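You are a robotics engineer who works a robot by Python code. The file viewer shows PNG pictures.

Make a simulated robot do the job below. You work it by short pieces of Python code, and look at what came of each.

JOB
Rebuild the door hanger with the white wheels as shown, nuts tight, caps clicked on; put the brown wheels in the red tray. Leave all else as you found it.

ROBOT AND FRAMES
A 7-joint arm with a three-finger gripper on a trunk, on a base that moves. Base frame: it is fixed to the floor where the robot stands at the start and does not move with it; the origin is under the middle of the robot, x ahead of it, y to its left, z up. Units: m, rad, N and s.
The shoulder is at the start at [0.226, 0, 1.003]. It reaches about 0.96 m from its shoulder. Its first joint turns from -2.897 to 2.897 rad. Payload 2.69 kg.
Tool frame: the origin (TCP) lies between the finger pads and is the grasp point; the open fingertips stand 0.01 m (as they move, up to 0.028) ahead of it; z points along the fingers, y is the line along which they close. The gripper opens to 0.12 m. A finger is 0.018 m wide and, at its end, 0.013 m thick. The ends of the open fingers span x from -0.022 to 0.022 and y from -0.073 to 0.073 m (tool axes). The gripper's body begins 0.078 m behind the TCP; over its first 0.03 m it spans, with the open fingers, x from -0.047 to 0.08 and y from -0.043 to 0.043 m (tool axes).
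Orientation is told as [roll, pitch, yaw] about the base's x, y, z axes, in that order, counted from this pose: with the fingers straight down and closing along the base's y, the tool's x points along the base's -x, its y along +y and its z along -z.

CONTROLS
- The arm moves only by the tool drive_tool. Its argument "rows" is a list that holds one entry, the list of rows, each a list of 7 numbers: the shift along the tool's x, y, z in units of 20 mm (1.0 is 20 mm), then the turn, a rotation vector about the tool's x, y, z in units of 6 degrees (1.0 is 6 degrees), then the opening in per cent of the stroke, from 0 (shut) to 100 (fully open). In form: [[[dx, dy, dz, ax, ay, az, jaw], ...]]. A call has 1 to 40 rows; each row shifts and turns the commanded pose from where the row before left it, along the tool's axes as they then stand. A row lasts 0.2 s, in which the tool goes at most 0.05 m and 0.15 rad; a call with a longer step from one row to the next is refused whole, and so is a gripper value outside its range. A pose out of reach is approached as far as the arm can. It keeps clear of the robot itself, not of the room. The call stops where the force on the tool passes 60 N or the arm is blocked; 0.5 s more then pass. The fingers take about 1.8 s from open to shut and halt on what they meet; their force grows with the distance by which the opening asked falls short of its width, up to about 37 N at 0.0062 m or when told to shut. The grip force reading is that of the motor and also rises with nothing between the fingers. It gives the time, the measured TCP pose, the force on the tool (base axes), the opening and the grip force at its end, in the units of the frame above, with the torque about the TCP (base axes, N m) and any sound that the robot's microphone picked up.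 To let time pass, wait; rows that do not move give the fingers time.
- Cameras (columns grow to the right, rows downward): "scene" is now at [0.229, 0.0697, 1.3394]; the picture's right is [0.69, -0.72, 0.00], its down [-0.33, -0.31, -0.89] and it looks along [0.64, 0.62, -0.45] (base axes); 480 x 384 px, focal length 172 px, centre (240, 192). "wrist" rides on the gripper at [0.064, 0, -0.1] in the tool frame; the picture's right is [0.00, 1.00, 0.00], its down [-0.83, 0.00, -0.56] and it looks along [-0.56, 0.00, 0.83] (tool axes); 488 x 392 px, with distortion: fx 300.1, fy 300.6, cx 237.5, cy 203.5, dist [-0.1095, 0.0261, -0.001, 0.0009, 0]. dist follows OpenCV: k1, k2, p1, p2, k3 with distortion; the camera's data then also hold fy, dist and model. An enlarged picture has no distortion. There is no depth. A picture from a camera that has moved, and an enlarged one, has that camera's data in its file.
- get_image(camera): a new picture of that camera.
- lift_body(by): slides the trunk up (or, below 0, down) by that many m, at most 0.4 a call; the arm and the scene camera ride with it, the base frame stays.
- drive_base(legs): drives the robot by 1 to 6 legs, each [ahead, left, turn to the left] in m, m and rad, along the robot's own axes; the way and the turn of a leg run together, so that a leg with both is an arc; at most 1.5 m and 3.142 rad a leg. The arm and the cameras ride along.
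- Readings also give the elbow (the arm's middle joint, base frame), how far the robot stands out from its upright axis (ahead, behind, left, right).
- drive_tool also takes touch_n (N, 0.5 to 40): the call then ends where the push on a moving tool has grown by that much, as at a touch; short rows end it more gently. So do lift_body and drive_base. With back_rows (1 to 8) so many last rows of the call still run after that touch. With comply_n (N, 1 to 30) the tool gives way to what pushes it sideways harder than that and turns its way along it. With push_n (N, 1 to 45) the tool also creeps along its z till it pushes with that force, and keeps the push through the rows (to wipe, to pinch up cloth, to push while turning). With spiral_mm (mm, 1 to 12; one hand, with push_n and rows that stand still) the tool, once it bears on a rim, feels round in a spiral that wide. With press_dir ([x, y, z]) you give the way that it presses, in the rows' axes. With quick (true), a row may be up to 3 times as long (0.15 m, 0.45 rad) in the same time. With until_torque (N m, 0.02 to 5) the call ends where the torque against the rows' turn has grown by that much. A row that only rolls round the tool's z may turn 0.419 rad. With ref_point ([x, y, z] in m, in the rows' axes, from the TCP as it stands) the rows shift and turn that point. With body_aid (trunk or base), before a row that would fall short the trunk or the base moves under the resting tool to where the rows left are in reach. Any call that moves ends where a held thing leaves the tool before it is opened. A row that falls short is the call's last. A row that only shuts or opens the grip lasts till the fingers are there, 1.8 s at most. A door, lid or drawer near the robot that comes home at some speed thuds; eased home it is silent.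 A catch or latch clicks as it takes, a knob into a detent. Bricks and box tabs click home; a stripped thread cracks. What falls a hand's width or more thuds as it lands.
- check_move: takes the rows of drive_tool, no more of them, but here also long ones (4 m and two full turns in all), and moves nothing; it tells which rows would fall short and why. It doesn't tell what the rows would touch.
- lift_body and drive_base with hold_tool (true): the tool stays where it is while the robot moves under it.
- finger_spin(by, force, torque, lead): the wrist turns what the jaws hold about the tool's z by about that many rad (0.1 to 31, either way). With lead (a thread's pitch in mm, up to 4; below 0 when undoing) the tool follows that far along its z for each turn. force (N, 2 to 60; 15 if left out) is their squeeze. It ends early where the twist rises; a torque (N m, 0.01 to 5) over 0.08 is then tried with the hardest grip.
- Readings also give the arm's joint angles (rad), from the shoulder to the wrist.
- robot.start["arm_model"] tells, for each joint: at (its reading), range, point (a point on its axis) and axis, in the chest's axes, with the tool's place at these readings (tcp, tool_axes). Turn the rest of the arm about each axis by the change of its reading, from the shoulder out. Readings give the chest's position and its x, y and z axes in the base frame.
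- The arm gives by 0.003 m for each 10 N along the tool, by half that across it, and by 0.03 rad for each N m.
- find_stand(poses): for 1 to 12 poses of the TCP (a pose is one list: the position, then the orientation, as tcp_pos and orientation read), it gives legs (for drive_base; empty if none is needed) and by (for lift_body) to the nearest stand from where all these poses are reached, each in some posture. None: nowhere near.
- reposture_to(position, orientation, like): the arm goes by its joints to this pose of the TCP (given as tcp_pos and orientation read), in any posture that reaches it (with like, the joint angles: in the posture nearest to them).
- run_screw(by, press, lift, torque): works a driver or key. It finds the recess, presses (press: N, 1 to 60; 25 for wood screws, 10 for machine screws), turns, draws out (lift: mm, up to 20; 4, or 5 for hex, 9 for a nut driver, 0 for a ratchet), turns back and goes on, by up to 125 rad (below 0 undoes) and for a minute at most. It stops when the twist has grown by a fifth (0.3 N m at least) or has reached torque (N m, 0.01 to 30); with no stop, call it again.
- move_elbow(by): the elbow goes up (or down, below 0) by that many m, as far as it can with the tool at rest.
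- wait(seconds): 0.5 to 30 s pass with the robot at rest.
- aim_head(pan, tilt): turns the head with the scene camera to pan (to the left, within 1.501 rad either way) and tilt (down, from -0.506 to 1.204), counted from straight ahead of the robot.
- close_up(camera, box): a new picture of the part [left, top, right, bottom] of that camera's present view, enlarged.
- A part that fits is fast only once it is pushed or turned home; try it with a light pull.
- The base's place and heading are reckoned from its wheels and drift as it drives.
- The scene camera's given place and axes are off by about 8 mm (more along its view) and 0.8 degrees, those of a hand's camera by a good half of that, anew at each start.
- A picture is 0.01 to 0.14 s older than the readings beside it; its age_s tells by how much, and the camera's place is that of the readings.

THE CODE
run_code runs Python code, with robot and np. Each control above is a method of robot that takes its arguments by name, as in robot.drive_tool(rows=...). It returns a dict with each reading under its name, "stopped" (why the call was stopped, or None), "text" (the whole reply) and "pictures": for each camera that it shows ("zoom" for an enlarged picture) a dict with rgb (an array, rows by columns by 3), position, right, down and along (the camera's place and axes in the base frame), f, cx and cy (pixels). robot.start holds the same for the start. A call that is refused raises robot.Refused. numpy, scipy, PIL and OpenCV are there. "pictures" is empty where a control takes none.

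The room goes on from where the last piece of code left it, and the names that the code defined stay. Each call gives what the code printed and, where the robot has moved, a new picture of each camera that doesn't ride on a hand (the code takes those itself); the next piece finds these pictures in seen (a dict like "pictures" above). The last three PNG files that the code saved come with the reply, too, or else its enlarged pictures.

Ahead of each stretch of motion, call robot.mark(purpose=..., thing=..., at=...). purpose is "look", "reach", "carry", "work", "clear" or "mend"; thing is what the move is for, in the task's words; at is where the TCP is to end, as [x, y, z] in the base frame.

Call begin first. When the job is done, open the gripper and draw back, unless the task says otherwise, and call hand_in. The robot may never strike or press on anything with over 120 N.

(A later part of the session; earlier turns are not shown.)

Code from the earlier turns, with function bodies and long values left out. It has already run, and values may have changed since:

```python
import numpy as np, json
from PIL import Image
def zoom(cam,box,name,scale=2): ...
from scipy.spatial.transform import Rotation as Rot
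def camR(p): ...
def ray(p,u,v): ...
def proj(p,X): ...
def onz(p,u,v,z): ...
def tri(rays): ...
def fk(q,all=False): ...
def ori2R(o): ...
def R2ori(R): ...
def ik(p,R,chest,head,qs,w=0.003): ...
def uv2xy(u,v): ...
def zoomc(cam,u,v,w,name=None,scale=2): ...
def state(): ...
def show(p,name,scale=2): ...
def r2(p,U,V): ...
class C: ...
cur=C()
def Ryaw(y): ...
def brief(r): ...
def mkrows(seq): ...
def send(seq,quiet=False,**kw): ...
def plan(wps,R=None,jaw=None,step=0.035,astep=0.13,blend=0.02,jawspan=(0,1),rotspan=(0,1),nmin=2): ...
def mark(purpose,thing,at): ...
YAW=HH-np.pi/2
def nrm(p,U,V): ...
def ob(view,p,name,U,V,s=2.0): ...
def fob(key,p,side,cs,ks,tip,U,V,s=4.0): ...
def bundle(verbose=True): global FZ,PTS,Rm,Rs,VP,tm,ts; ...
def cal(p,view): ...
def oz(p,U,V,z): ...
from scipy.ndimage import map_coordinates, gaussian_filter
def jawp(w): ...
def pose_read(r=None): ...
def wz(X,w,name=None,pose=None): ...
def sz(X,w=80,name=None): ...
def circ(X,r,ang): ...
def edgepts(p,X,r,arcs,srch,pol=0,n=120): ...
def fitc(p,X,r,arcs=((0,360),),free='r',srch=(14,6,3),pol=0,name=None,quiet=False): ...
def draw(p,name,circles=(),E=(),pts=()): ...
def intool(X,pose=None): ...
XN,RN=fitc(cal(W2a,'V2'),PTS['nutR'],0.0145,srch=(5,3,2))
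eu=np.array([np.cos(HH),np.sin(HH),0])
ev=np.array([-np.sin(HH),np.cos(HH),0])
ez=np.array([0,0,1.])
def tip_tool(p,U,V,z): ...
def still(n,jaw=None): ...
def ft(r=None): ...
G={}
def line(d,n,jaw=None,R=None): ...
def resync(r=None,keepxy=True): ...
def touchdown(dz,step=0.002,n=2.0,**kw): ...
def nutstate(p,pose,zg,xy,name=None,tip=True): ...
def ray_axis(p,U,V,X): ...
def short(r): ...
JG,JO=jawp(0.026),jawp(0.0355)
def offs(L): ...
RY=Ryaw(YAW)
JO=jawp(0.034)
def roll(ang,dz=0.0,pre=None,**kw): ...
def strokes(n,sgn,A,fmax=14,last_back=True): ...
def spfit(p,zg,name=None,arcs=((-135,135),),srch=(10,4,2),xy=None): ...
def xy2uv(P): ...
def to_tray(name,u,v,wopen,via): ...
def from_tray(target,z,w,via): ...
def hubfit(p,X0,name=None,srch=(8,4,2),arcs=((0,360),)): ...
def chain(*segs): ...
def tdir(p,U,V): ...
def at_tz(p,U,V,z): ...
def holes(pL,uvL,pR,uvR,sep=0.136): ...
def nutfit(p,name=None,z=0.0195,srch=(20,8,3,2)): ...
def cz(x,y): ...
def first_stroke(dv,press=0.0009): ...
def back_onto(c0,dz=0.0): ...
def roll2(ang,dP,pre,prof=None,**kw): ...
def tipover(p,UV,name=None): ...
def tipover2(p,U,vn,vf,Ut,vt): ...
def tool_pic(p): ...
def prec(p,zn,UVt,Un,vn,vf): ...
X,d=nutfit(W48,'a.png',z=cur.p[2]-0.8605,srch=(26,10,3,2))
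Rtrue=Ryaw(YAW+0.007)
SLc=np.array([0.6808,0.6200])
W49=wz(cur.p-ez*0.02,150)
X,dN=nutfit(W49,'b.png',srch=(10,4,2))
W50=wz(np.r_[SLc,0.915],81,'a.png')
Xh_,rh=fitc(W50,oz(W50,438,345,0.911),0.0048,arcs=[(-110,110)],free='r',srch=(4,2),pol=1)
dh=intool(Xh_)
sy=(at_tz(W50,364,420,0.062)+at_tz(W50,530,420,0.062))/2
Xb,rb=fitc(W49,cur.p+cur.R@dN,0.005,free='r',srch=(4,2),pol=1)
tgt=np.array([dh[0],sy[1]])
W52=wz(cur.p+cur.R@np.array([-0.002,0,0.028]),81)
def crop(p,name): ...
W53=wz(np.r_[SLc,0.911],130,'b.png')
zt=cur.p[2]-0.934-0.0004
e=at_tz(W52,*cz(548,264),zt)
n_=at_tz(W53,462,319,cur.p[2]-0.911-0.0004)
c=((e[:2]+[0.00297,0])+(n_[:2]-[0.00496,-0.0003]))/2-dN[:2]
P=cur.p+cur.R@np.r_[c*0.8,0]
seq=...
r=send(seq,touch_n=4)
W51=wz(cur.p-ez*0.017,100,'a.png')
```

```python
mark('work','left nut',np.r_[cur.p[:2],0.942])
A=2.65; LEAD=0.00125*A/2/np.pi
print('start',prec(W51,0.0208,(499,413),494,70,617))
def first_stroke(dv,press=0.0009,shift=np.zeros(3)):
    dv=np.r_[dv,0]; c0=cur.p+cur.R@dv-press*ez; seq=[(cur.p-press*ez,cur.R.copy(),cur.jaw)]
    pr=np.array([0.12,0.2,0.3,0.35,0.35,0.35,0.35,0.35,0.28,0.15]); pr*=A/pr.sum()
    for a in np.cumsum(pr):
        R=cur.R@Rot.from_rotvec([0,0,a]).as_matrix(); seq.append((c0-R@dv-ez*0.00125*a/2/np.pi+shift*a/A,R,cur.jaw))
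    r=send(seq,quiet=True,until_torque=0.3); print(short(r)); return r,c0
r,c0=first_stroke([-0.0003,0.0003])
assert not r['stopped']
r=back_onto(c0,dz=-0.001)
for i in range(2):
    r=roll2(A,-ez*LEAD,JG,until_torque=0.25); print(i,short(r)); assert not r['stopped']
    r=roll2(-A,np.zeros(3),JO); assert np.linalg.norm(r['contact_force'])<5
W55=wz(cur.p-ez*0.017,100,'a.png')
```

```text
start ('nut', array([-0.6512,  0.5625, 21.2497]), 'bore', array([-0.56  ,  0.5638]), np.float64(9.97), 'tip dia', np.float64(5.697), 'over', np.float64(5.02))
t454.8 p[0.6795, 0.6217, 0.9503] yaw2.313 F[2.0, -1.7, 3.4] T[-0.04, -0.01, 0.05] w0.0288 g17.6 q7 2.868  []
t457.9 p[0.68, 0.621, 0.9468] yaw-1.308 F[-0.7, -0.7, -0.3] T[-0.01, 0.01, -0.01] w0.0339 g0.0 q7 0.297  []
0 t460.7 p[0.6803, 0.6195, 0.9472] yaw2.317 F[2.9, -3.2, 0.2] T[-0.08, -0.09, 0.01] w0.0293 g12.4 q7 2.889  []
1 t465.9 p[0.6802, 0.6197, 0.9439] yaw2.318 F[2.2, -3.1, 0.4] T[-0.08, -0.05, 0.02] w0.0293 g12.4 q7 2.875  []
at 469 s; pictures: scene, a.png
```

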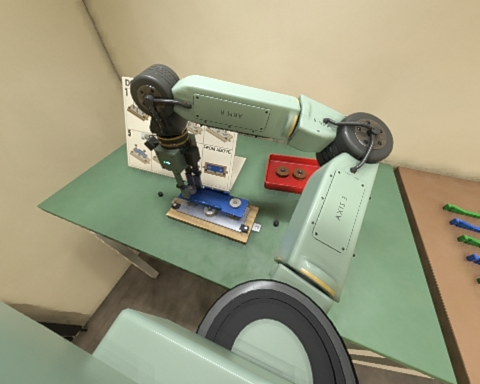

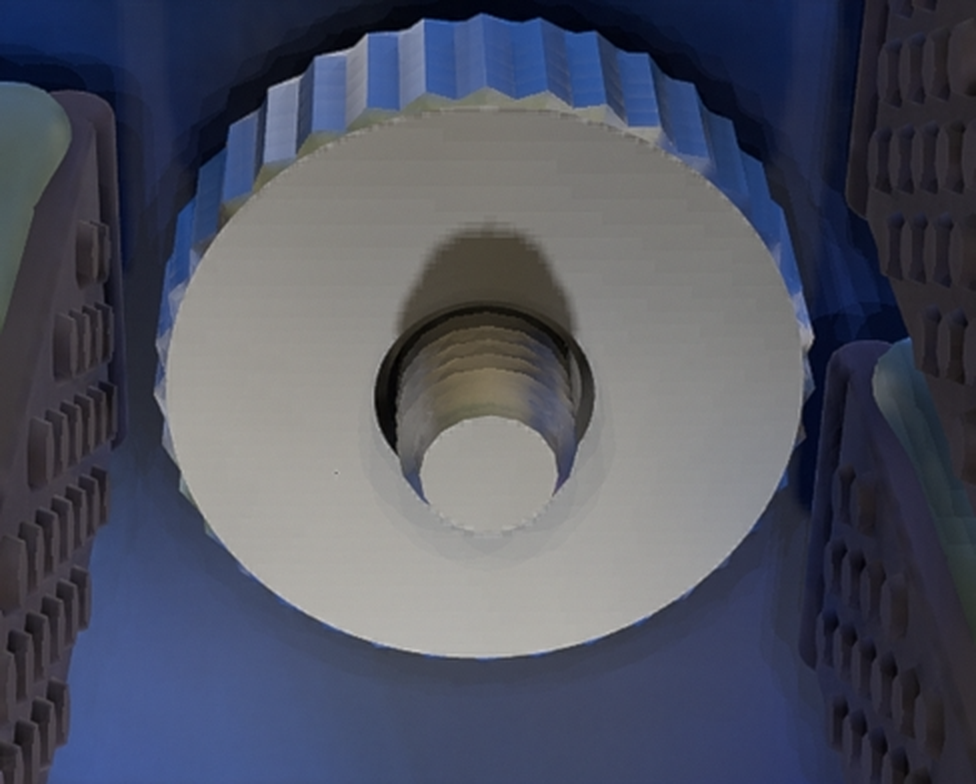

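```python
res=prec(W55,0.0193,(488,475),484,108,658); print(res)
assert res[-1]>6.2
cur_shift=np.array([0.0002,-0.0002,0])
r=send([(cur.p-0.0006*ev-0.0001*eu,cur.R.copy(),JO)],quiet=True)
for i in range(6):
    r=roll2(A,np.array([0.0002,0.0,0])-ez*LEAD,JG,until_torque=0.2); print(i,short(r))
    if r['stopped']: break
    r=roll2(-A,-np.array([0.0002,0.0,0]),JO)
    assert np.linalg.norm(r['contact_force'])<5
W56=wz(cur.p-ez*0.017,100,'a.png')
```

```text
('nut', array([-1.5211,  0.0071, 19.0945]), 'bore', array([-1.4615, -0.0053]), np.float64(9.98), 'tip dia', np.float64(5.776), 'over', np.float64(6.563))
0 t471.8 p[0.6798, 0.6201, 0.9448] yaw2.324 F[0.3, 0.5, 1.0] T[0.03, 0.0, 0.02] w0.0289 g12.4 q7 2.876  []
1 t477.1 p[0.6798, 0.6197, 0.9434] yaw2.317 F[1.0, -0.7, -0.5] T[0.02, 0.01, 0.03] w0.0289 g13.0 q7 2.864  []
2 t482.7 p[0.6797, 0.6194, 0.9432] yaw2.317 F[1.6, -2.0, -0.2] T[0.02, 0.0, 0.01] w0.0289 g13.2 q7 2.887  []
3 t488.2 p[0.6807, 0.619, 0.9437] yaw2.316 F[1.9, -4.0, 0.4] T[0.01, -0.07, 0.06] w0.0288 g13.9 q7 2.875  []
4 t494.0 p[0.6798, 0.6204, 0.9423] yaw2.316 F[1.2, -3.1, -0.1] T[0.0, -0.04, 0.03] w0.0285 g13.2 q7 2.866  []
5 t499.3 p[0.6796, 0.6192, 0.9417] yaw2.318 F[3.2, -0.8, 0.0] T[-0.02, -0.05, 0.03] w0.0287 g12.4 q7 2.883  []
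at 502 s; pictures: scene, a.png
```

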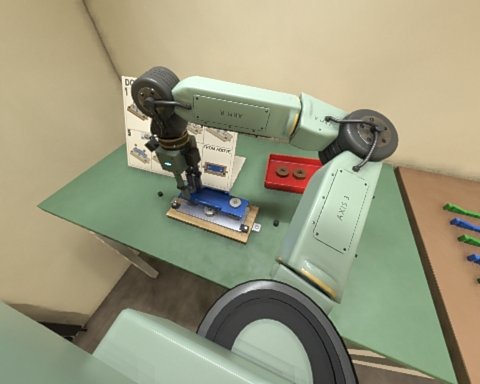

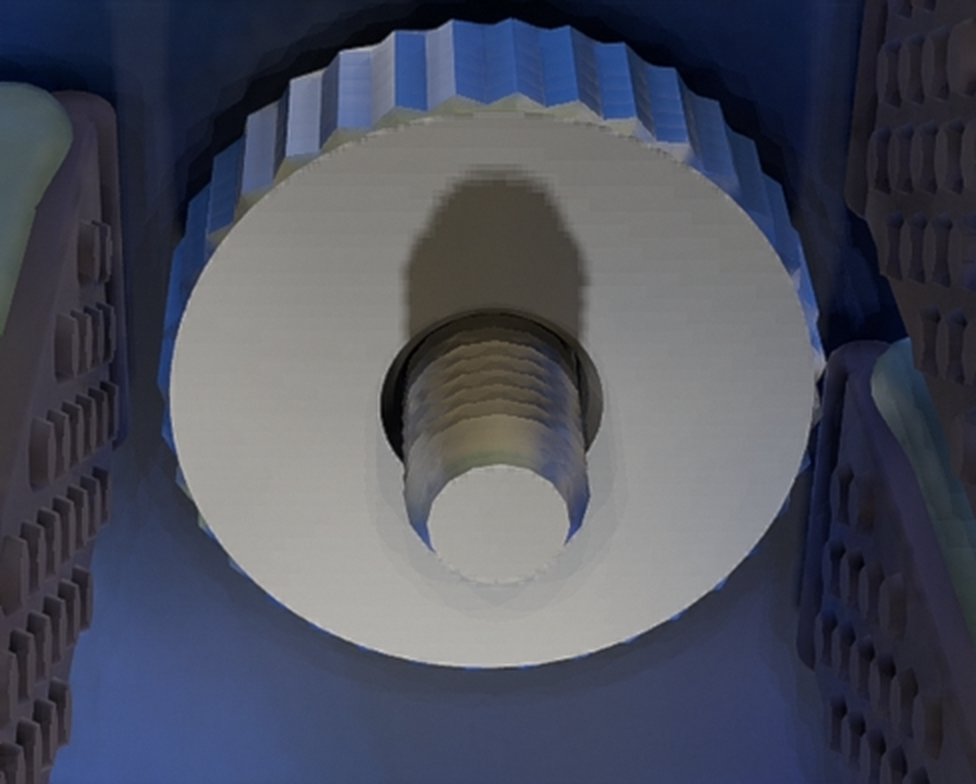

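```python
res=prec(W56,0.018,(498,524),491,112,667); print(res)
left=(10.02-res[-1])/1.25*2*np.pi; print('left',left)
r=send([(cur.p+0.0004*ez-0.0003*ev,cur.R.copy(),JO)],quiet=True)
ang=float(np.clip(left+0.45,0.8,2.5))
n=int(ang/0.09)+1
r=roll2(ang,-ez*0.0002,0,prof=[1]*n,until_torque=0.8); brief(r)
W57=wz(cur.p-ez*0.017,100,'a.png')
```

```text
('nut', array([-1.1677,  0.2844, 17.8022]), 'bore', array([-1.1249,  0.269 ]), np.float64(10.0), 'tip dia', np.float64(5.949), 'over', np.float64(9.812))
left 1.0455220351146841
time_s:506.7 | tcp_pos:[0.6794, 0.6213, 0.9416] | orientation:[0.001, 0.005, -2.795] | contact_force:[2.5, 2.6, -0.1] | ft_torque:[0.03, -0.05, 0.34] | width:0.0285 | gripper_force:36.7 | joint angles:[0.342, 1.92, -1.251, 2.089, -1.117, 1.658, 1.742] | chest position:[0.3955, 0.2618, 0.996]
  >> joints allow a turn about the tool's z of: [1.396, -4.887]
at 507 s; pictures: scene, a.png
```

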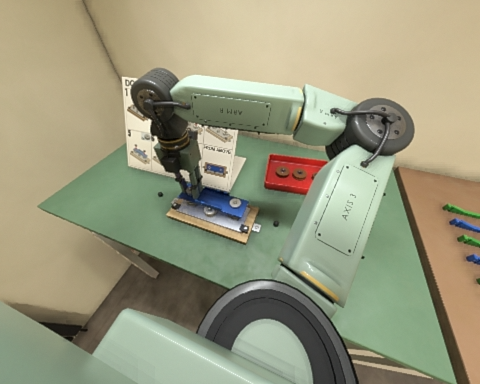

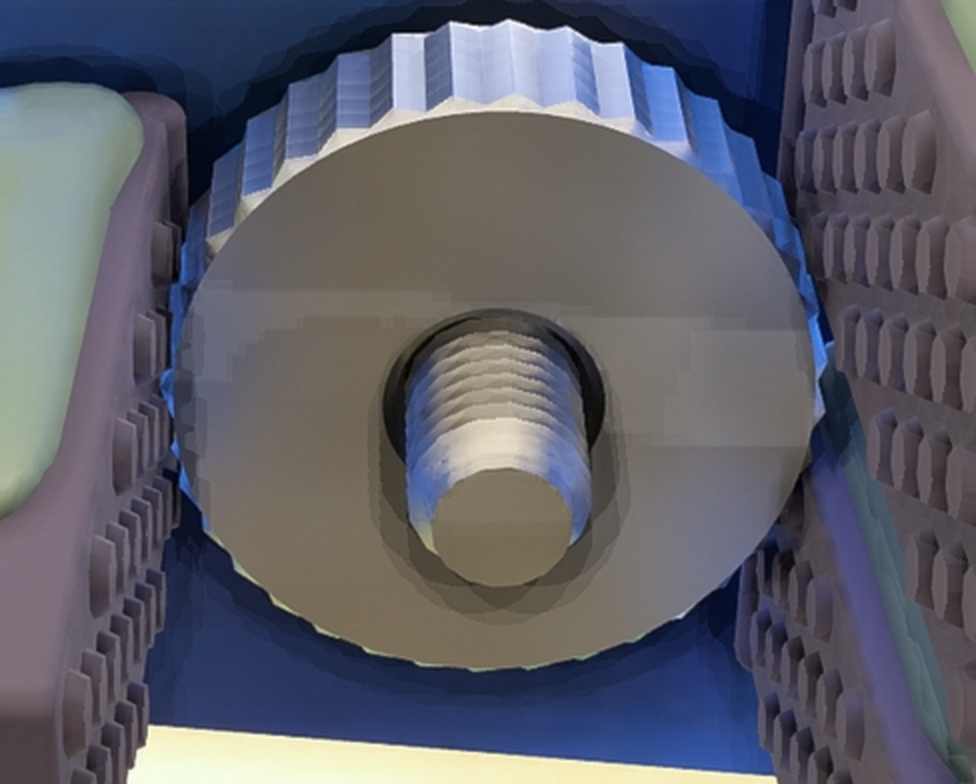

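```python
r=roll2(0.6,np.zeros(3),0,prof=[1]*12,until_torque=0.5); brief(r)
W58=wz(cur.p-ez*0.017,100,'a.png')
```

```text
time_s:509.5 | tcp_pos:[0.6791, 0.6214, 0.9415] | orientation:[-0.001, 0.0, 2.887] | contact_force:[0.3, 0.1, 0.6] | ft_torque:[-0.03, -0.01, 0.35] | width:0.0285 | gripper_force:36.7 | joint angles:[0.356, 1.962, -1.276, 2.087, -1.089, 1.616, 2.32] | chest position:[0.3954, 0.2617, 0.9964]
  >> joints allow a turn about the tool's z of: [0.698, -5.411]
at 509 s; pictures: scene, a.png
```

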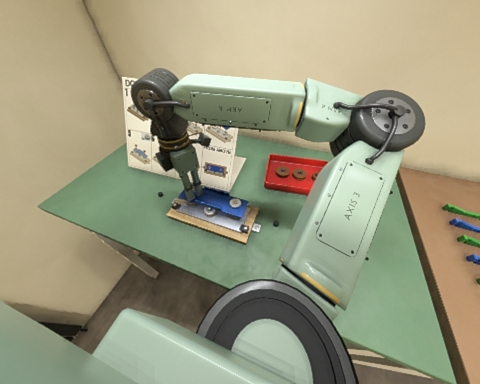

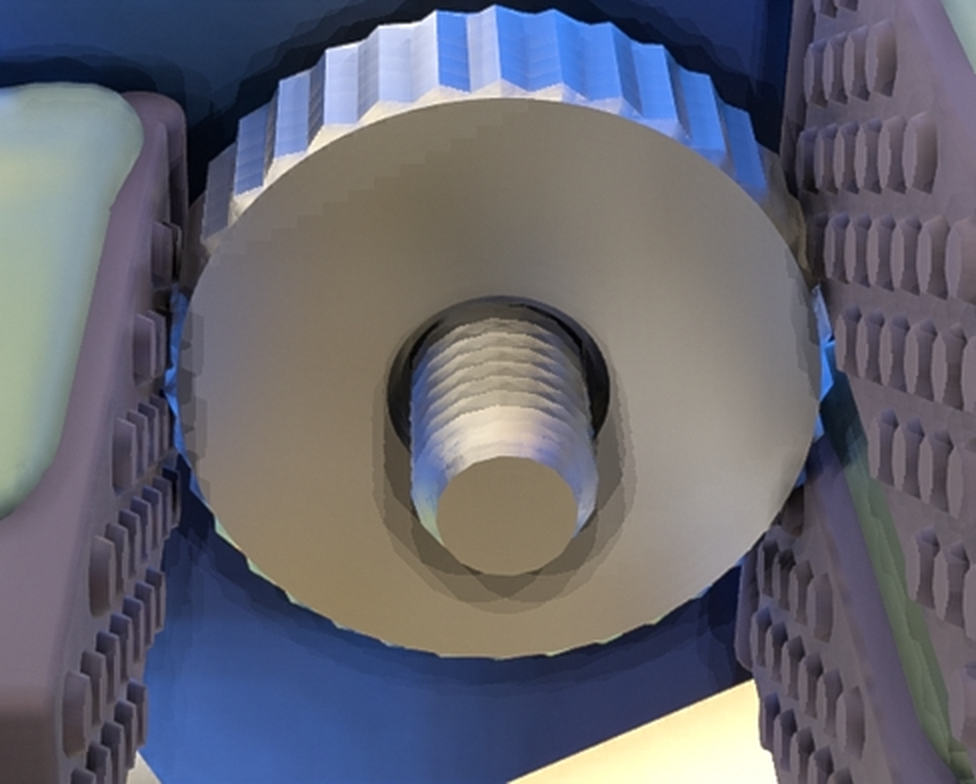

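```python
print('56',prec(W56,0.018,(498,524),491,112,667))
print('57',prec(W57,0.018,(501,527),494,111,668))
print('58',prec(W58,0.018,(507,515),499,99,657))
def teeth(p,Un,vn,vf):
    q=tool_pic(p); R=Ryaw(YAW); c=(at_tz(p,Un,vn,0.018)+at_tz(p,Un,vf,0.018))/2
    ang=np.radians(np.arange(-45,45,0.25)); P=c+np.stack([0.0148*np.cos(ang),0.0148*np.sin(ang),0.006+0*ang],1)
    uv=proj(q,P@R.T); g=map_coordinates(p['rgb'].astype(float).mean(2),[uv[:,1]-.5,uv[:,0]-.5],order=1); g=g-gaussian_filter(g,30)
    best=max(range(24,50),key=lambda n:abs((g*np.exp(-1j*n*ang)).sum()))
    return best,np.angle((g*np.exp(-1j*best*ang)).sum())/best
for p,a in ((W56,(491,112,667)),(W57,(494,111,668)),(W58,(499,99,657))): print(teeth(p,*a))
```

```text
56 ('nut', array([-1.1677,  0.2844, 17.8022]), 'bore', array([-1.1249,  0.269 ]), np.float64(10.0), 'tip dia', np.float64(5.949), 'over', np.float64(9.812))
57 ('nut', array([-1.1093,  0.3493, 17.5764]), 'bore', array([-1.0217,  0.3565]), np.float64(9.97), 'tip dia', np.float64(5.94), 'over', np.float64(9.917))
58 ('nut', array([-0.5814,  0.5542, 17.7889]), 'bore', array([-0.5269,  0.56  ]), np.float64(10.01), 'tip dia', np.float64(5.955), 'over', np.float64(10.059))
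(27, np.float64(-0.08826130759439801))
(31, np.float64(0.07039244274378384))
(38, np.float64(0.028102205117179493))
at 509 s; pictures: none, as the robot has not moved
```

```python
y0=cur.r['joint angles'][6]
r=roll2(0.42,np.zeros(3),0,prof=[1]*14,until_torque=0.17); brief(r); print('turned',r['joint angles'][6]-y0)
W59=wz(cur.p-ez*0.017,100,'a.png')
```

```text
stopped at 0.3068658170061085
time_s:512.9 | tcp_pos:[0.6794, 0.6208, 0.9416] | orientation:[-0.002, 0.001, 2.562] | contact_force:[0.3, -0.1, 0.1] | ft_torque:[-0.11, 0.12, -0.15] | width:0.0285 | gripper_force:36.4 | joint angles:[0.356, 1.96, -1.272, 2.087, -1.089, 1.621, 2.646] | chest position:[0.3954, 0.2618, 0.9955]
  >> joints allow a turn about the tool's z of: [0.349, -5.76]
  >> stopped in row 13: the torque grew by the amount asked; the commanded pose is now the measured one
  STOPPED: stopped in row 13: the torque grew by the amount asked; the commanded pose is now the measured one
turned 0.32600000000000007
at 513 s; pictures: scene, a.png
```

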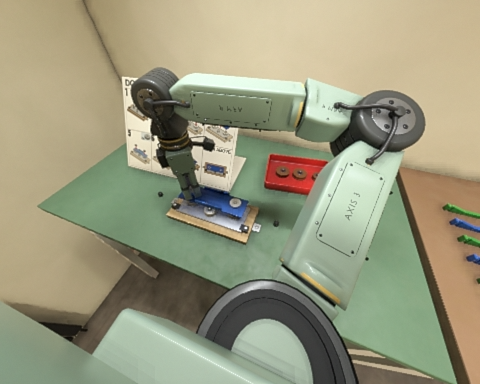

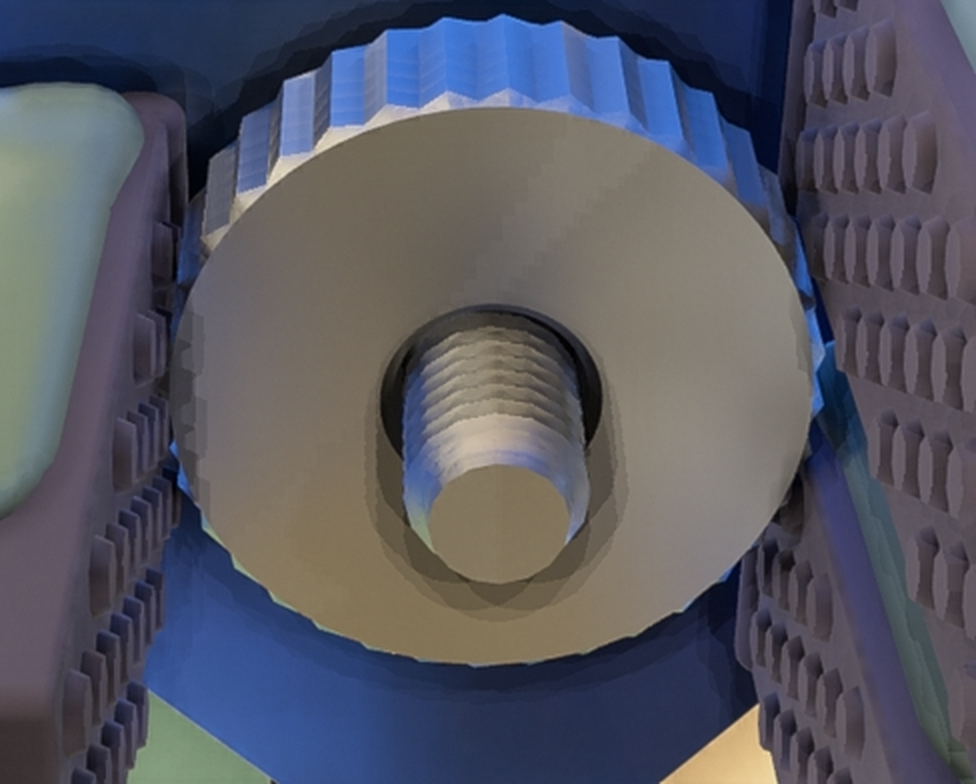

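```python
mark('clear','left nut',np.r_[cur.p[:2],0.97])
r=send(still(2,jawp(0.035)),quiet=True); print(short(r), r['orientation'])
P,R=pose_read(r); cur.p=P+[0.0006,-0.0002,0]; o=r['orientation']; cur.R=ori2R([o[0]*0.5,o[1]*0.5,o[2]-0.003])
T=G['capL_park'].copy(); T[2]=0.8785
mark('reach','left cap',T)
seq=plan([np.r_[cur.p[:2],0.985],np.r_[T[:2],0.975],np.r_[T[:2],0.898]],R=RY,jaw=jawp(0.032),jawspan=(0.2,0.7),rotspan=(0.05,0.97),blend=0.028,step=0.04,astep=0.148)
c=robot.check_move(rows=[mkrows(seq)])['text']; print(len(seq),Rot.from_matrix(cur.R.T@RY).as_rotvec()); assert 'every row' in c,c
r=send(seq)
W60=wz(np.r_[T[:2],0.860],110,'a.png')
```

```text
t513.6 p[0.6794, 0.6208, 0.9416] yaw2.571 F[0.1, 0.5, 0.7] T[-0.01, 0.02, -0.02] w0.0346 g0.0 q7 2.637  [] [-0.001, 0.002, 2.571]
20 [ 0.001  -0.0011 -2.3964]
cmd [0.641  0.7455 0.898 ] [ 0.      0.     -1.3188]
time_s:518.0 | tcp_pos:[0.6417, 0.7449, 0.8969] | orientation:[0.004, 0.0, -1.318] | contact_force:[0.4, -0.5, -0.1] | ft_torque:[0.0, 0.01, -0.01] | width:0.0325 | gripper_force:0.0 | joint angles:[-0.065, 1.752, -1.361, 1.81, -1.346, 1.728, 0.353] | chest position:[0.3961, 0.261, 0.9971]
  >> joints allow a turn about the tool's z of: [2.793, -3.316]
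at 518 s; pictures: scene, a.png
```

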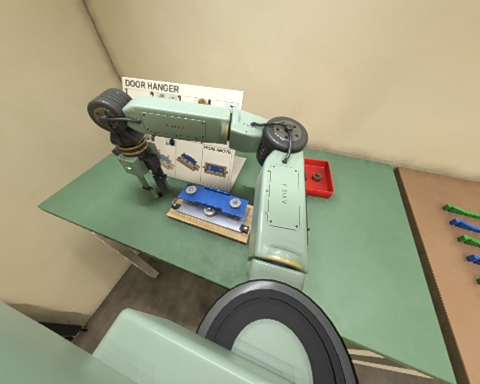

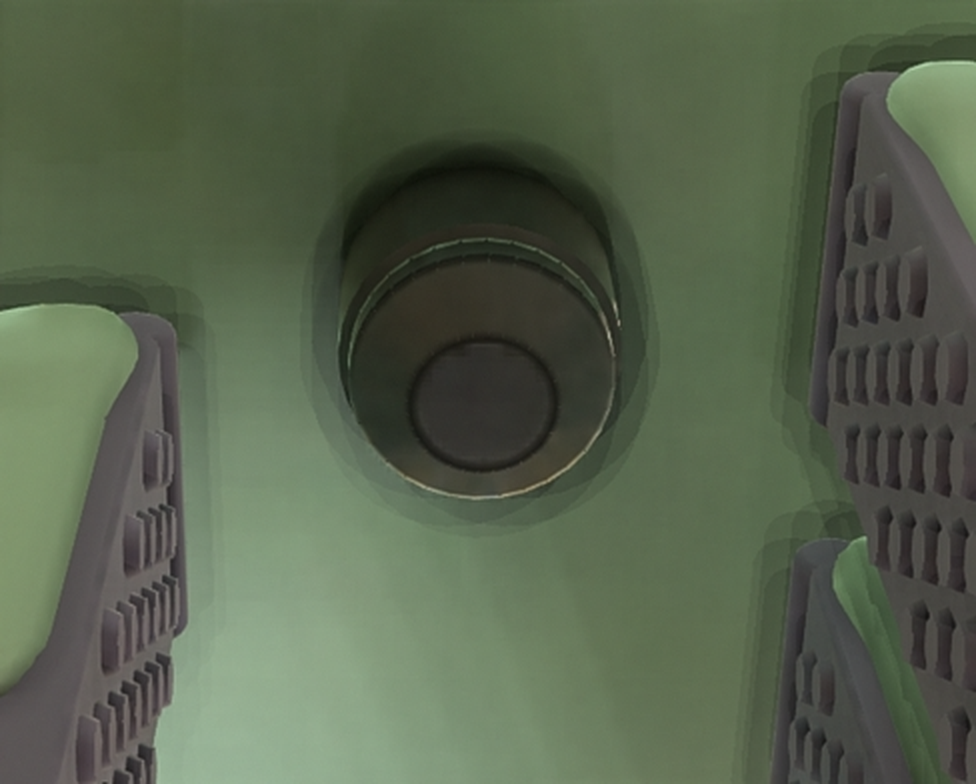

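```python
Xc,rc=fitc(W60,oz(W60,484,404,0.8632),0.00417,free='r',srch=(3,2),pol=1); print(intool(Xc)*1000)
P=Xc-RY@np.array([-0.0001,0.0006,0.0163])
r=send(plan([P],jaw=jawp(0.028),step=0.01)+[(P,RY,jawp(0.028))],quiet=True); print(short(r))
W61=wz(cur.p-ez*0.022,110)
Xc,rc=fitc(W61,Xc,0.00417,free='r',srch=(10,4,2),pol=1); d=intool(Xc); print(d*1000)
assert abs(2*rc-0.00834)<0.0003
P=cur.p+cur.R@np.r_[np.clip((d[:2]-[-0.0001,0.0006])*0.8,-0.0015,0.0015),0]
r=send([(P,RY,jawp(0.021)),(P,RY,0)],quiet=True); print(short(r))
assert abs(r['width']-0.0149)<0.001
SLc=np.array([0.6800,0.6202])
mark('carry','left cap',np.r_[SLc,0.955])
seq=plan([np.r_[cur.p[:2],0.988],np.r_[SLc-0.0006*eu[:2],0.988]],blend=0.035,step=0.035)
r=send(seq)
W62=wz(cur.p-ez*0.022,110,'b.png')
W63=wz(np.r_[SLc,0.925],110,'a.png')
```

```text
fit [640.48 746.43 863.2 ] dia 8.31 n 120 inl 120 med 0.027
[ 0.9968 -0.2882 34.8   ]
t518.8 p[0.64, 0.7459, 0.8782] yaw-1.32 F[0.7, -0.5, -0.8] T[0.03, -0.04, -0.01] w0.0275 g0.0 q7 0.358  []
fit [640.1  745.88 863.2 ] dia 8.33 n 120 inl 120 med 0.025
[-0.5413  0.0919 16.3   ]
t520.0 p[0.6393, 0.7461, 0.878] yaw-1.32 F[0.4, 0.8, -0.8] T[-0.02, 0.02, 0.01] w0.0148 g35.2 q7 0.361  []
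cmd [0.6794 0.6201 0.988 ] [ 0.      0.     -1.3188]
time_s:522.2 | tcp_pos:[0.6796, 0.6192, 0.9884] | orientation:[0.004, 0.002, -1.318] | contact_force:[0.0, -0.5, 0.5] | ft_torque:[-0.01, 0.02, 0.01] | width:0.0148 | gripper_force:37.1 | joint angles:[0.291, 1.862, -1.115, 2.021, -1.098, 1.827, 0.3] | chest position:[0.3961, 0.261, 0.9972]
  >> joints allow a turn about the tool's z of: [2.793, -3.316]
at 522 s; pictures: scene, b.png, a.png
```

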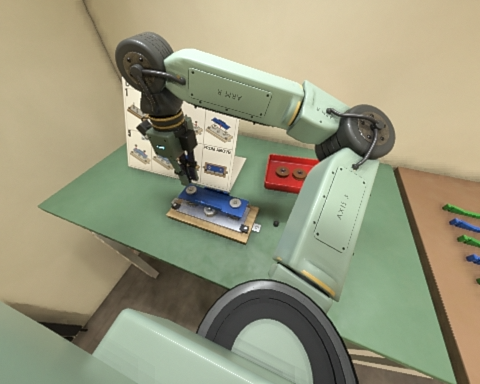

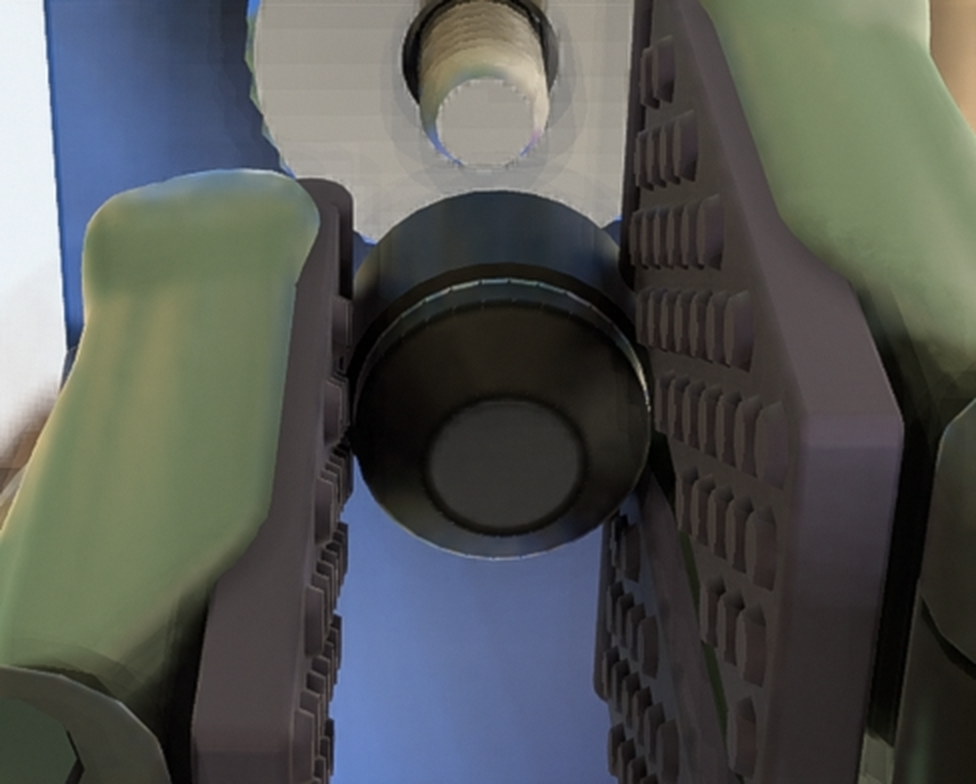

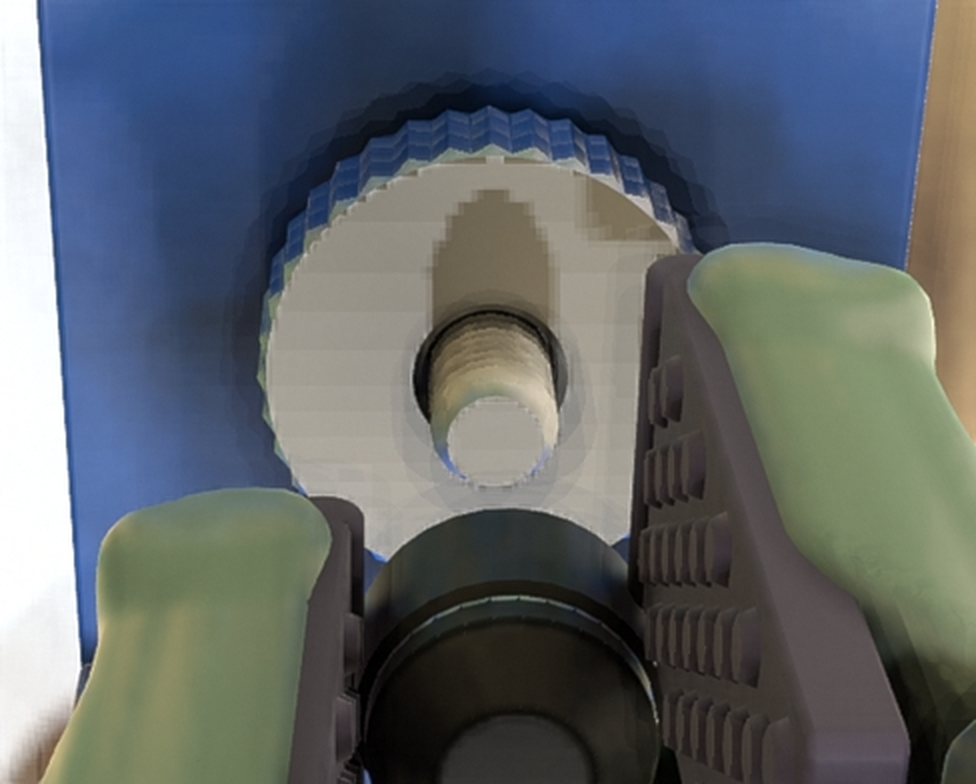

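```python
Xc,rc=fitc(W62,oz(W62,507,464,cur.p[2]-0.0154),0.00417,free='r',srch=(3,2),pol=1); dC=intool(Xc); print('cap',dC*1000)
Xb,rb=fitc(W63,oz(W63,490,380,0.9238),0.005,arcs=[(-100,100)],free='r',srch=(3,2),pol=1); db=intool(Xb); print('bore',db*1000)
Xt,rt=fitc(W63,oz(W63,495,442,0.9338),0.00297,free='r',srch=(2,1.5)); print('tip',intool(Xt)*1000)
Xn,rn=fitc(W63,Xb,RN,arcs=[(-60,60),(240,300),(100,120)],free='z',srch=(3,2)); print('nut',intool(Xn)*1000)
tg=np.array([0.0001,0.00062])
P=cur.p+cur.R@np.r_[db[:2]-tg,0]
r=send(plan([np.r_[P[:2],0.9675]],step=0.008),quiet=True); print(short(r))
W64=wz(np.r_[SLc,0.925],110,'a.png')
```

```text
fit [680.15 619.93 972.6 ] dia 8.27 n 107 inl 106 med 0.026
cap [-0.2986  0.6789 15.4   ]
fit [680.17 620.61 923.8 ] dia 10.01 n 62 inl 43 med 0.067
bore [ 0.3532  0.8649 64.2   ]
fit [680.12 620.97 933.8 ] dia 5.95 n 109 inl 106 med 0.029
tip [ 0.7159  0.9082 54.2   ]
fit [680.08 620.89 923.71] dia 28.98 n 39 inl 30 med 0.044
nut [ 0.6426  0.8517 64.2922]
t523.3 p[0.6793, 0.6187, 0.9676] yaw-1.32 F[-0.5, 0.1, 0.1] T[0.01, 0.01, 0.01] w0.0148 g36.8 q7 0.281  []
at 523 s; pictures: scene, a.png
```

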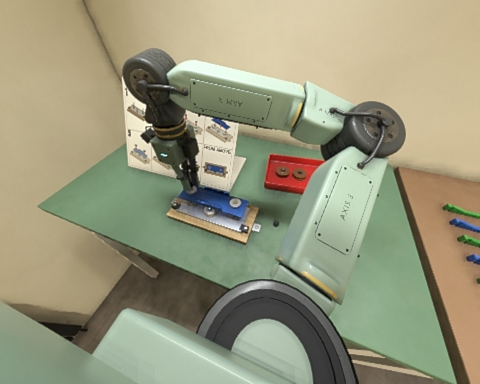

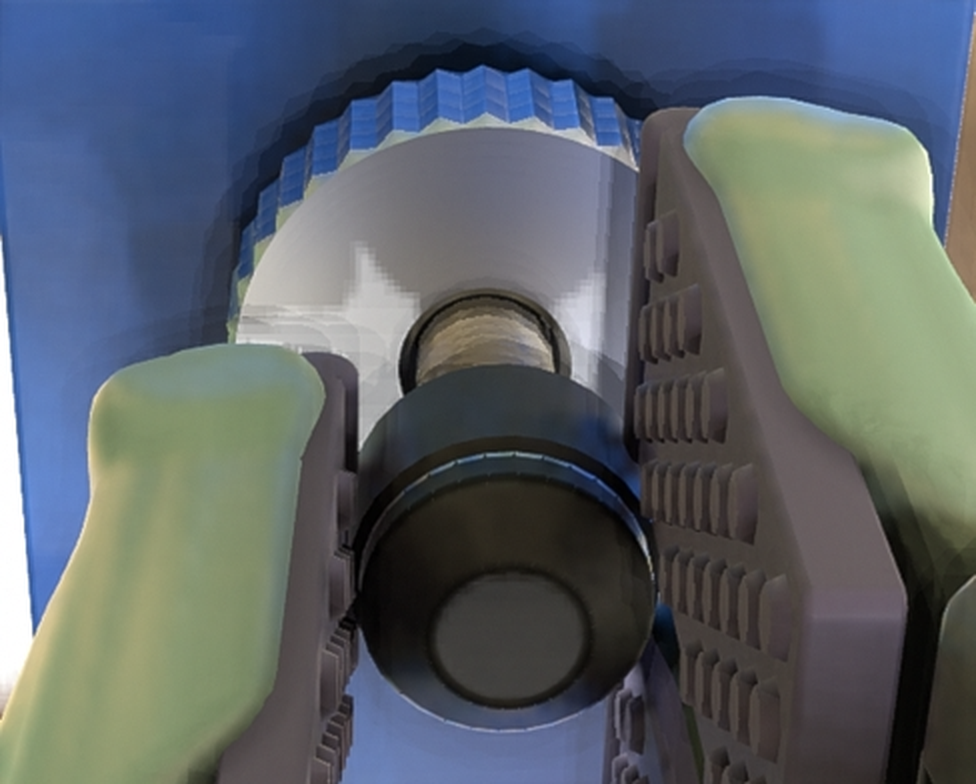

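```python
Xb,rb=fitc(W64,oz(W64,485,366,0.9237),0.005,arcs=[(-85,85)],free='r',srch=(3,2),pol=1); db=intool(Xb); print('bore',db*1000)
Xn,rn=fitc(W64,Xb,RN,arcs=[(-30,75)],free='',srch=(5,3,2)); dn=intool(Xn); print('nut',dn*1000)
c=db[:2]-tg; print(c*1000); assert np.linalg.norm(c)<0.0015
P=cur.p+cur.R@np.r_[c*0.8,0]
seq=[(P-ez*z,RY,0) for z in np.cumsum([0.0005]+[0.0015]*10)]
r=send(seq,touch_n=5)
if r['stopped']: resync(r)
W65=wz(np.r_[SLc,0.925],110,'a.png')
```

```text
fit [679.66 621.22 923.7 ] dia 9.93 n 50 inl 50 med 0.011
bore [ 0.8156  0.2842 43.8   ]
fit [679.69 621.09 923.7 ] dia 28.98 n 24 inl 21 med 0.019
nut [ 0.6835  0.2769 43.8   ]
[ 0.7156 -0.3358]
cmd [0.6792 0.6208 0.952 ] [ 0.      0.     -1.3188]
time_s:526.0 | tcp_pos:[0.6789, 0.6198, 0.9555] | orientation:[0.004, 0.0, -1.32] | contact_force:[0.2, 0.0, 1.1] | ft_torque:[-0.02, 0.02, 0.01] | width:0.0148 | gripper_force:36.7 | joint angles:[0.319, 1.88, -1.196, 2.068, -1.121, 1.735, 0.286] | chest position:[0.3961, 0.2609, 0.9966]
  >> joints allow a turn about the tool's z of: [2.793, -3.316]
  >> stopped in row 11: the force on the tool changed by as much as was asked; the commanded pose now lies on the row's line, as far along as the tool got
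  STOPPED: stopped in row 11: the force on the tool changed by as much as was asked; the commanded pose now lies on the row's line, as far along as the tool got
at 526 s; pictures: scene, a.png
```

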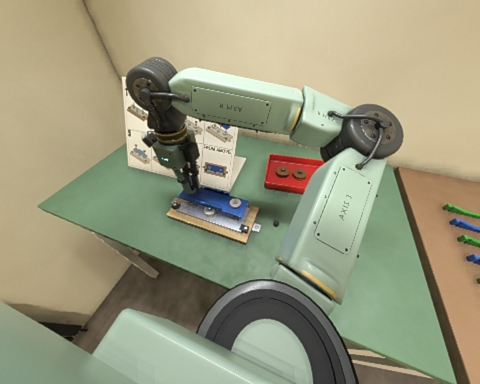

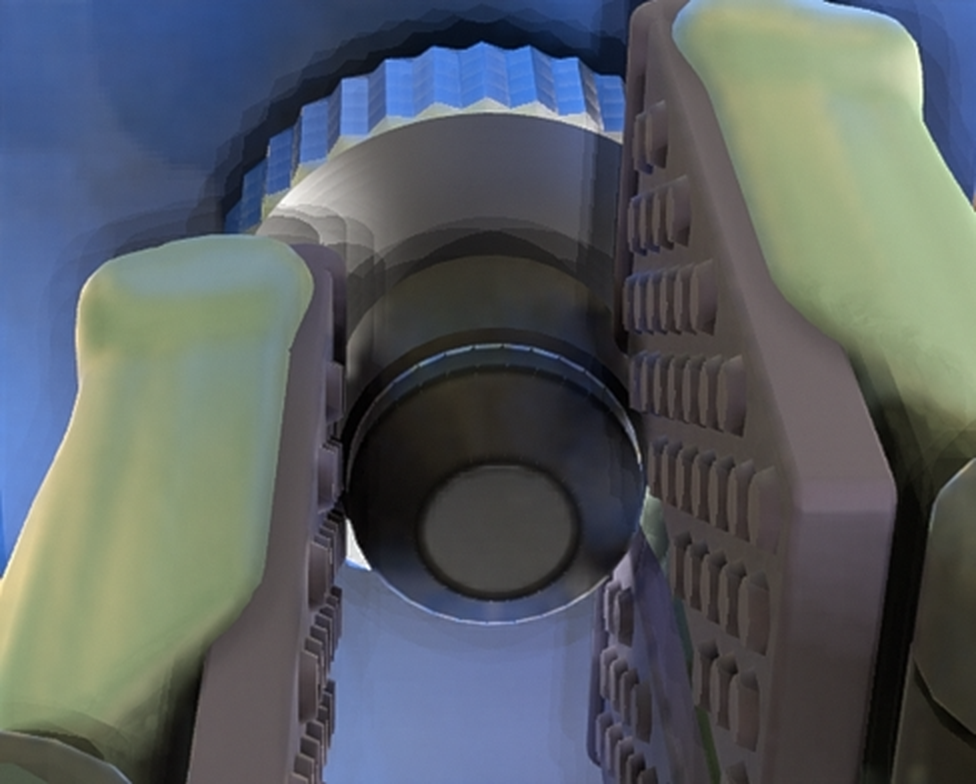

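```python
mark('work','left cap',np.r_[cur.p[:2],0.9545])
r=send(line(-0.011*ez,11),touch_n=26)
if r['stopped']: resync(r)
W66=wz(np.r_[SLc,0.925],110,'a.png')
```

```text
cmd [0.6792 0.6208 0.9445] [ 0.      0.     -1.3188]
time_s:528.4 | tcp_pos:[0.6795, 0.62, 0.9561] | orientation:[0.008, 0.004, -1.321] | contact_force:[2.6, -0.3, 24.3] | ft_torque:[-0.1, -0.04, 0.03] | width:0.0148 | gripper_force:37.0 | joint angles:[0.319, 1.876, -1.199, 2.072, -1.127, 1.73, 0.288] | chest position:[0.3943, 0.2599, 0.9965]
  >> joints allow a turn about the tool's z of: [2.793, -3.316]
  >> heard: snap
at 528 s; pictures: scene, a.png
```

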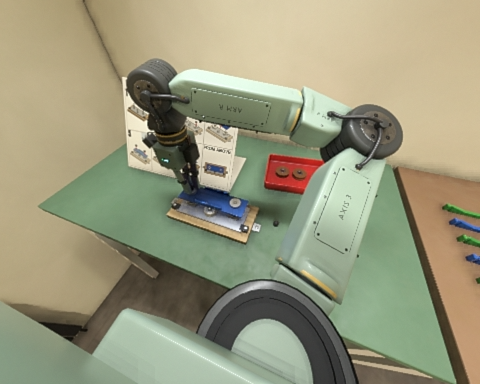

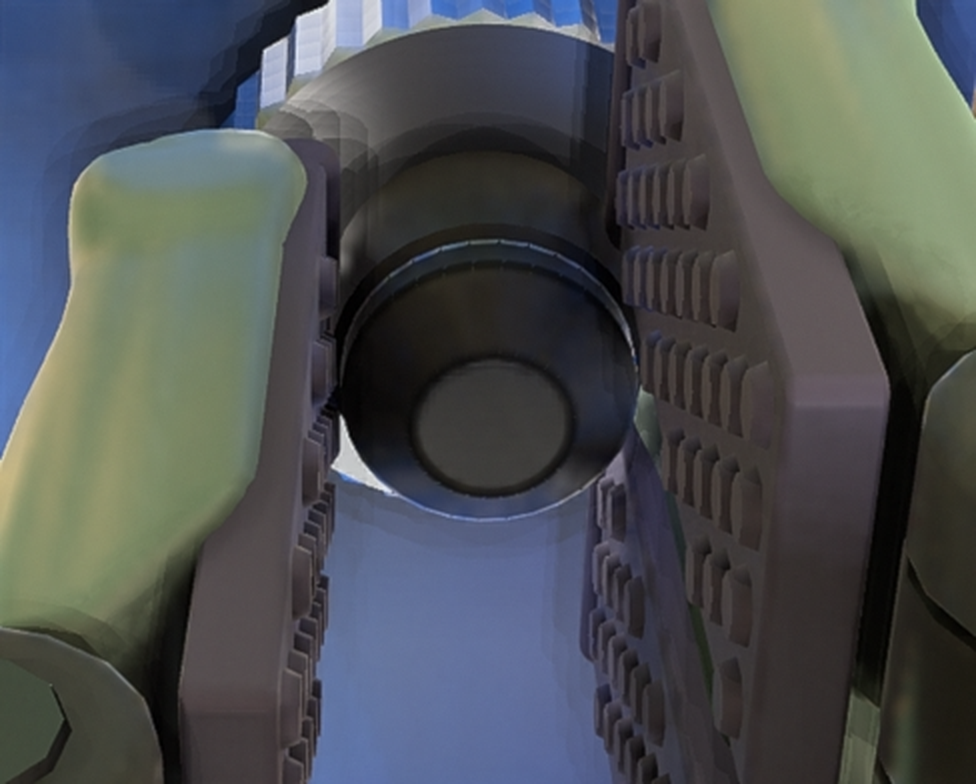

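```python
r=send([(cur.p+ez*z,RY,0) for z in (0.004,0.008,0.0102,0.0108,0.0108,0.0108)])
W67=wz(np.r_[SLc,0.925],110,'a.png')
```

```text
cmd [0.6792 0.6208 0.9553] [ 0.      0.     -1.3188]
time_s:529.7 | tcp_pos:[0.6796, 0.6201, 0.9561] | orientation:[0.004, -0.001, -1.316] | contact_force:[0.0, 0.3, -1.0] | ft_torque:[0.02, -0.05, 0.03] | width:0.0148 | gripper_force:36.8 | joint angles:[0.319, 1.88, -1.199, 2.07, -1.121, 1.731, 0.286] | chest position:[0.3952, 0.2593, 0.9969]
  >> mean force: [-0.14, 0.08, -0.39]
  >> joints allow a turn about the tool's z of: [2.793, -3.316]
at 530 s; pictures: scene, a.png
```

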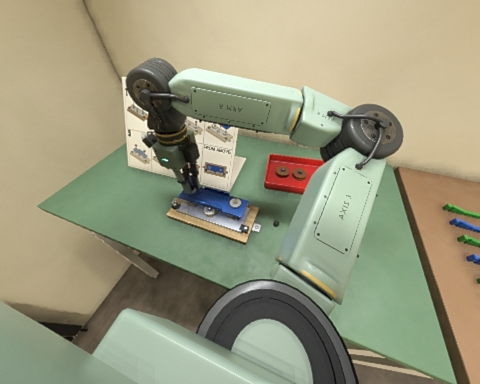

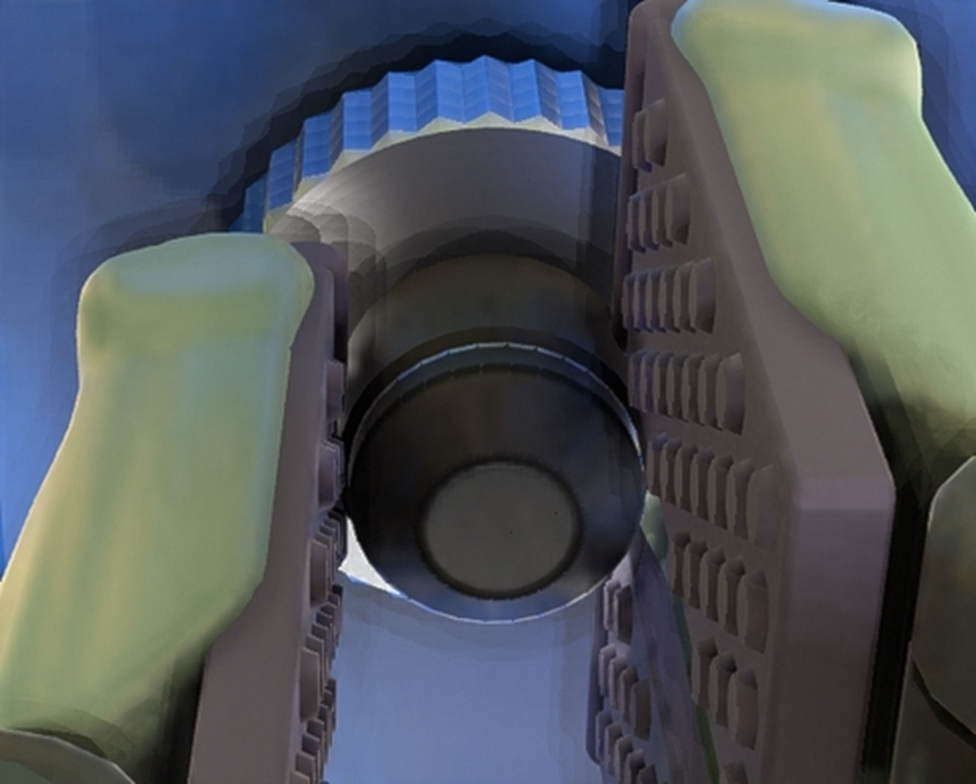

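```python
r=send([(cur.p+ez*z,RY,0) for z in (0.0007,0.0013,0.0013,0.0013)])
W68=wz(np.r_[SLc,0.925],110,'a.png')
```

```text
cmd [0.6792 0.6208 0.9566] [ 0.      0.     -1.3188]
time_s:530.6 | tcp_pos:[0.6796, 0.6202, 0.9561] | orientation:[0.006, -0.001, -1.316] | contact_force:[-0.3, 0.7, -6.3] | ft_torque:[0.1, -0.06, 0.03] | width:0.0148 | gripper_force:37.0 | joint angles:[0.319, 1.88, -1.197, 2.07, -1.121, 1.731, 0.286] | chest position:[0.3954, 0.2594, 0.9968]
  >> mean force: [-0.56, -0.56, -6.24]
  >> joints allow a turn about the tool's z of: [2.793, -3.316]
at 531 s; pictures: scene, a.png
```

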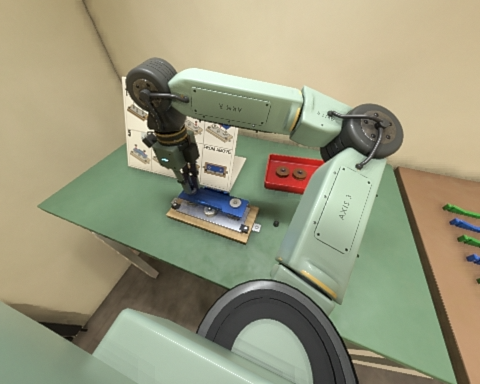

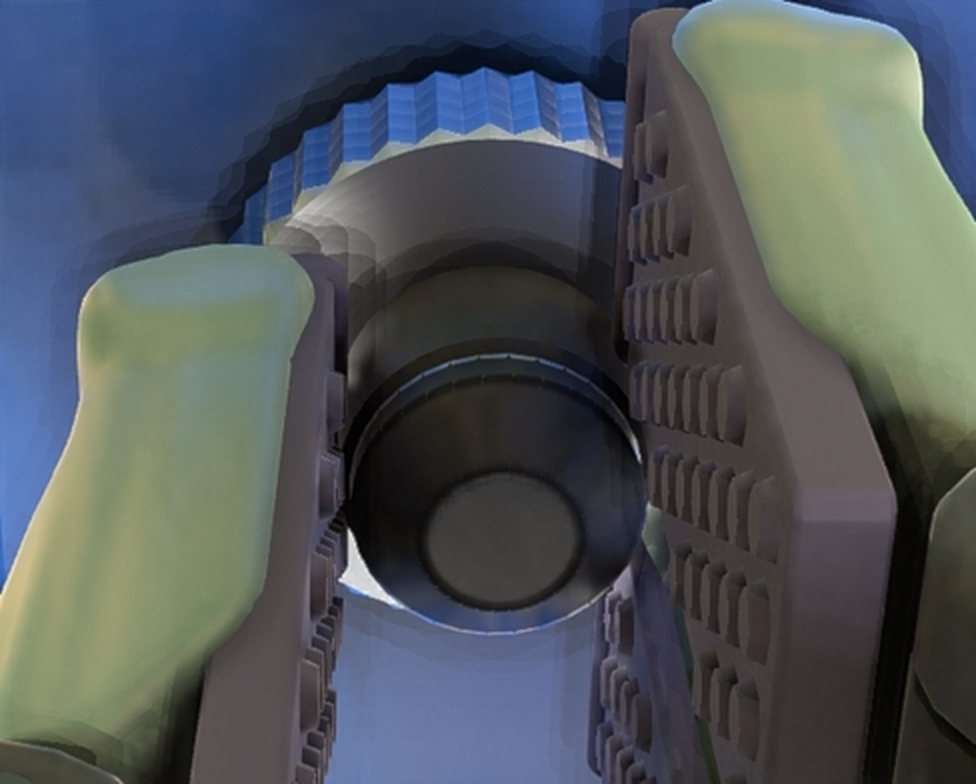

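```python
mark('clear','left cap',np.r_[cur.p[:2],0.98])
P=cur.p-0.001*ez
r=send([(P,RY,0),(P,RY,jawp(0.030))],quiet=True); print(short(r))
T=G['capR_park'].copy()
mark('reach','right cap',T)
seq=plan([np.r_[cur.p[:2],0.992],np.r_[T[:2],0.985],np.r_[T[:2],0.898]],jaw=jawp(0.031),blend=0.025,step=0.04)
c=robot.check_move(rows=[mkrows(seq)])['text']; assert 'every row' in c,c
r=send(seq)
W60=wz(np.r_[T[:2],0.860],110,'a.png')
S60=sz(np.r_[SLc,0.925],40,'b.png')
```

```text
t531.5 p[0.6789, 0.6203, 0.9571] yaw-1.316 F[-0.4, 0.4, -0.2] T[-0.02, -0.02, 0.0] w0.0294 g0.1 q7 0.286  []
cmd [0.7619 0.3795 0.898 ] [ 0.      0.     -1.3188]
time_s:534.2 | tcp_pos:[0.7633, 0.379, 0.8993] | orientation:[0.004, 0.001, -1.316] | contact_force:[-0.1, -0.2, 0.2] | ft_torque:[-0.01, 0.0, 0.03] | width:0.0303 | gripper_force:0.0 | joint angles:[1.199, 1.744, -1.171, 2.44, -1.155, 1.684, -0.262] | chest position:[0.396, 0.2615, 1.0017]
  >> joints allow a turn about the tool's z of: [1.571, -2.793]
at 534 s; pictures: scene, a.png, b.png
```

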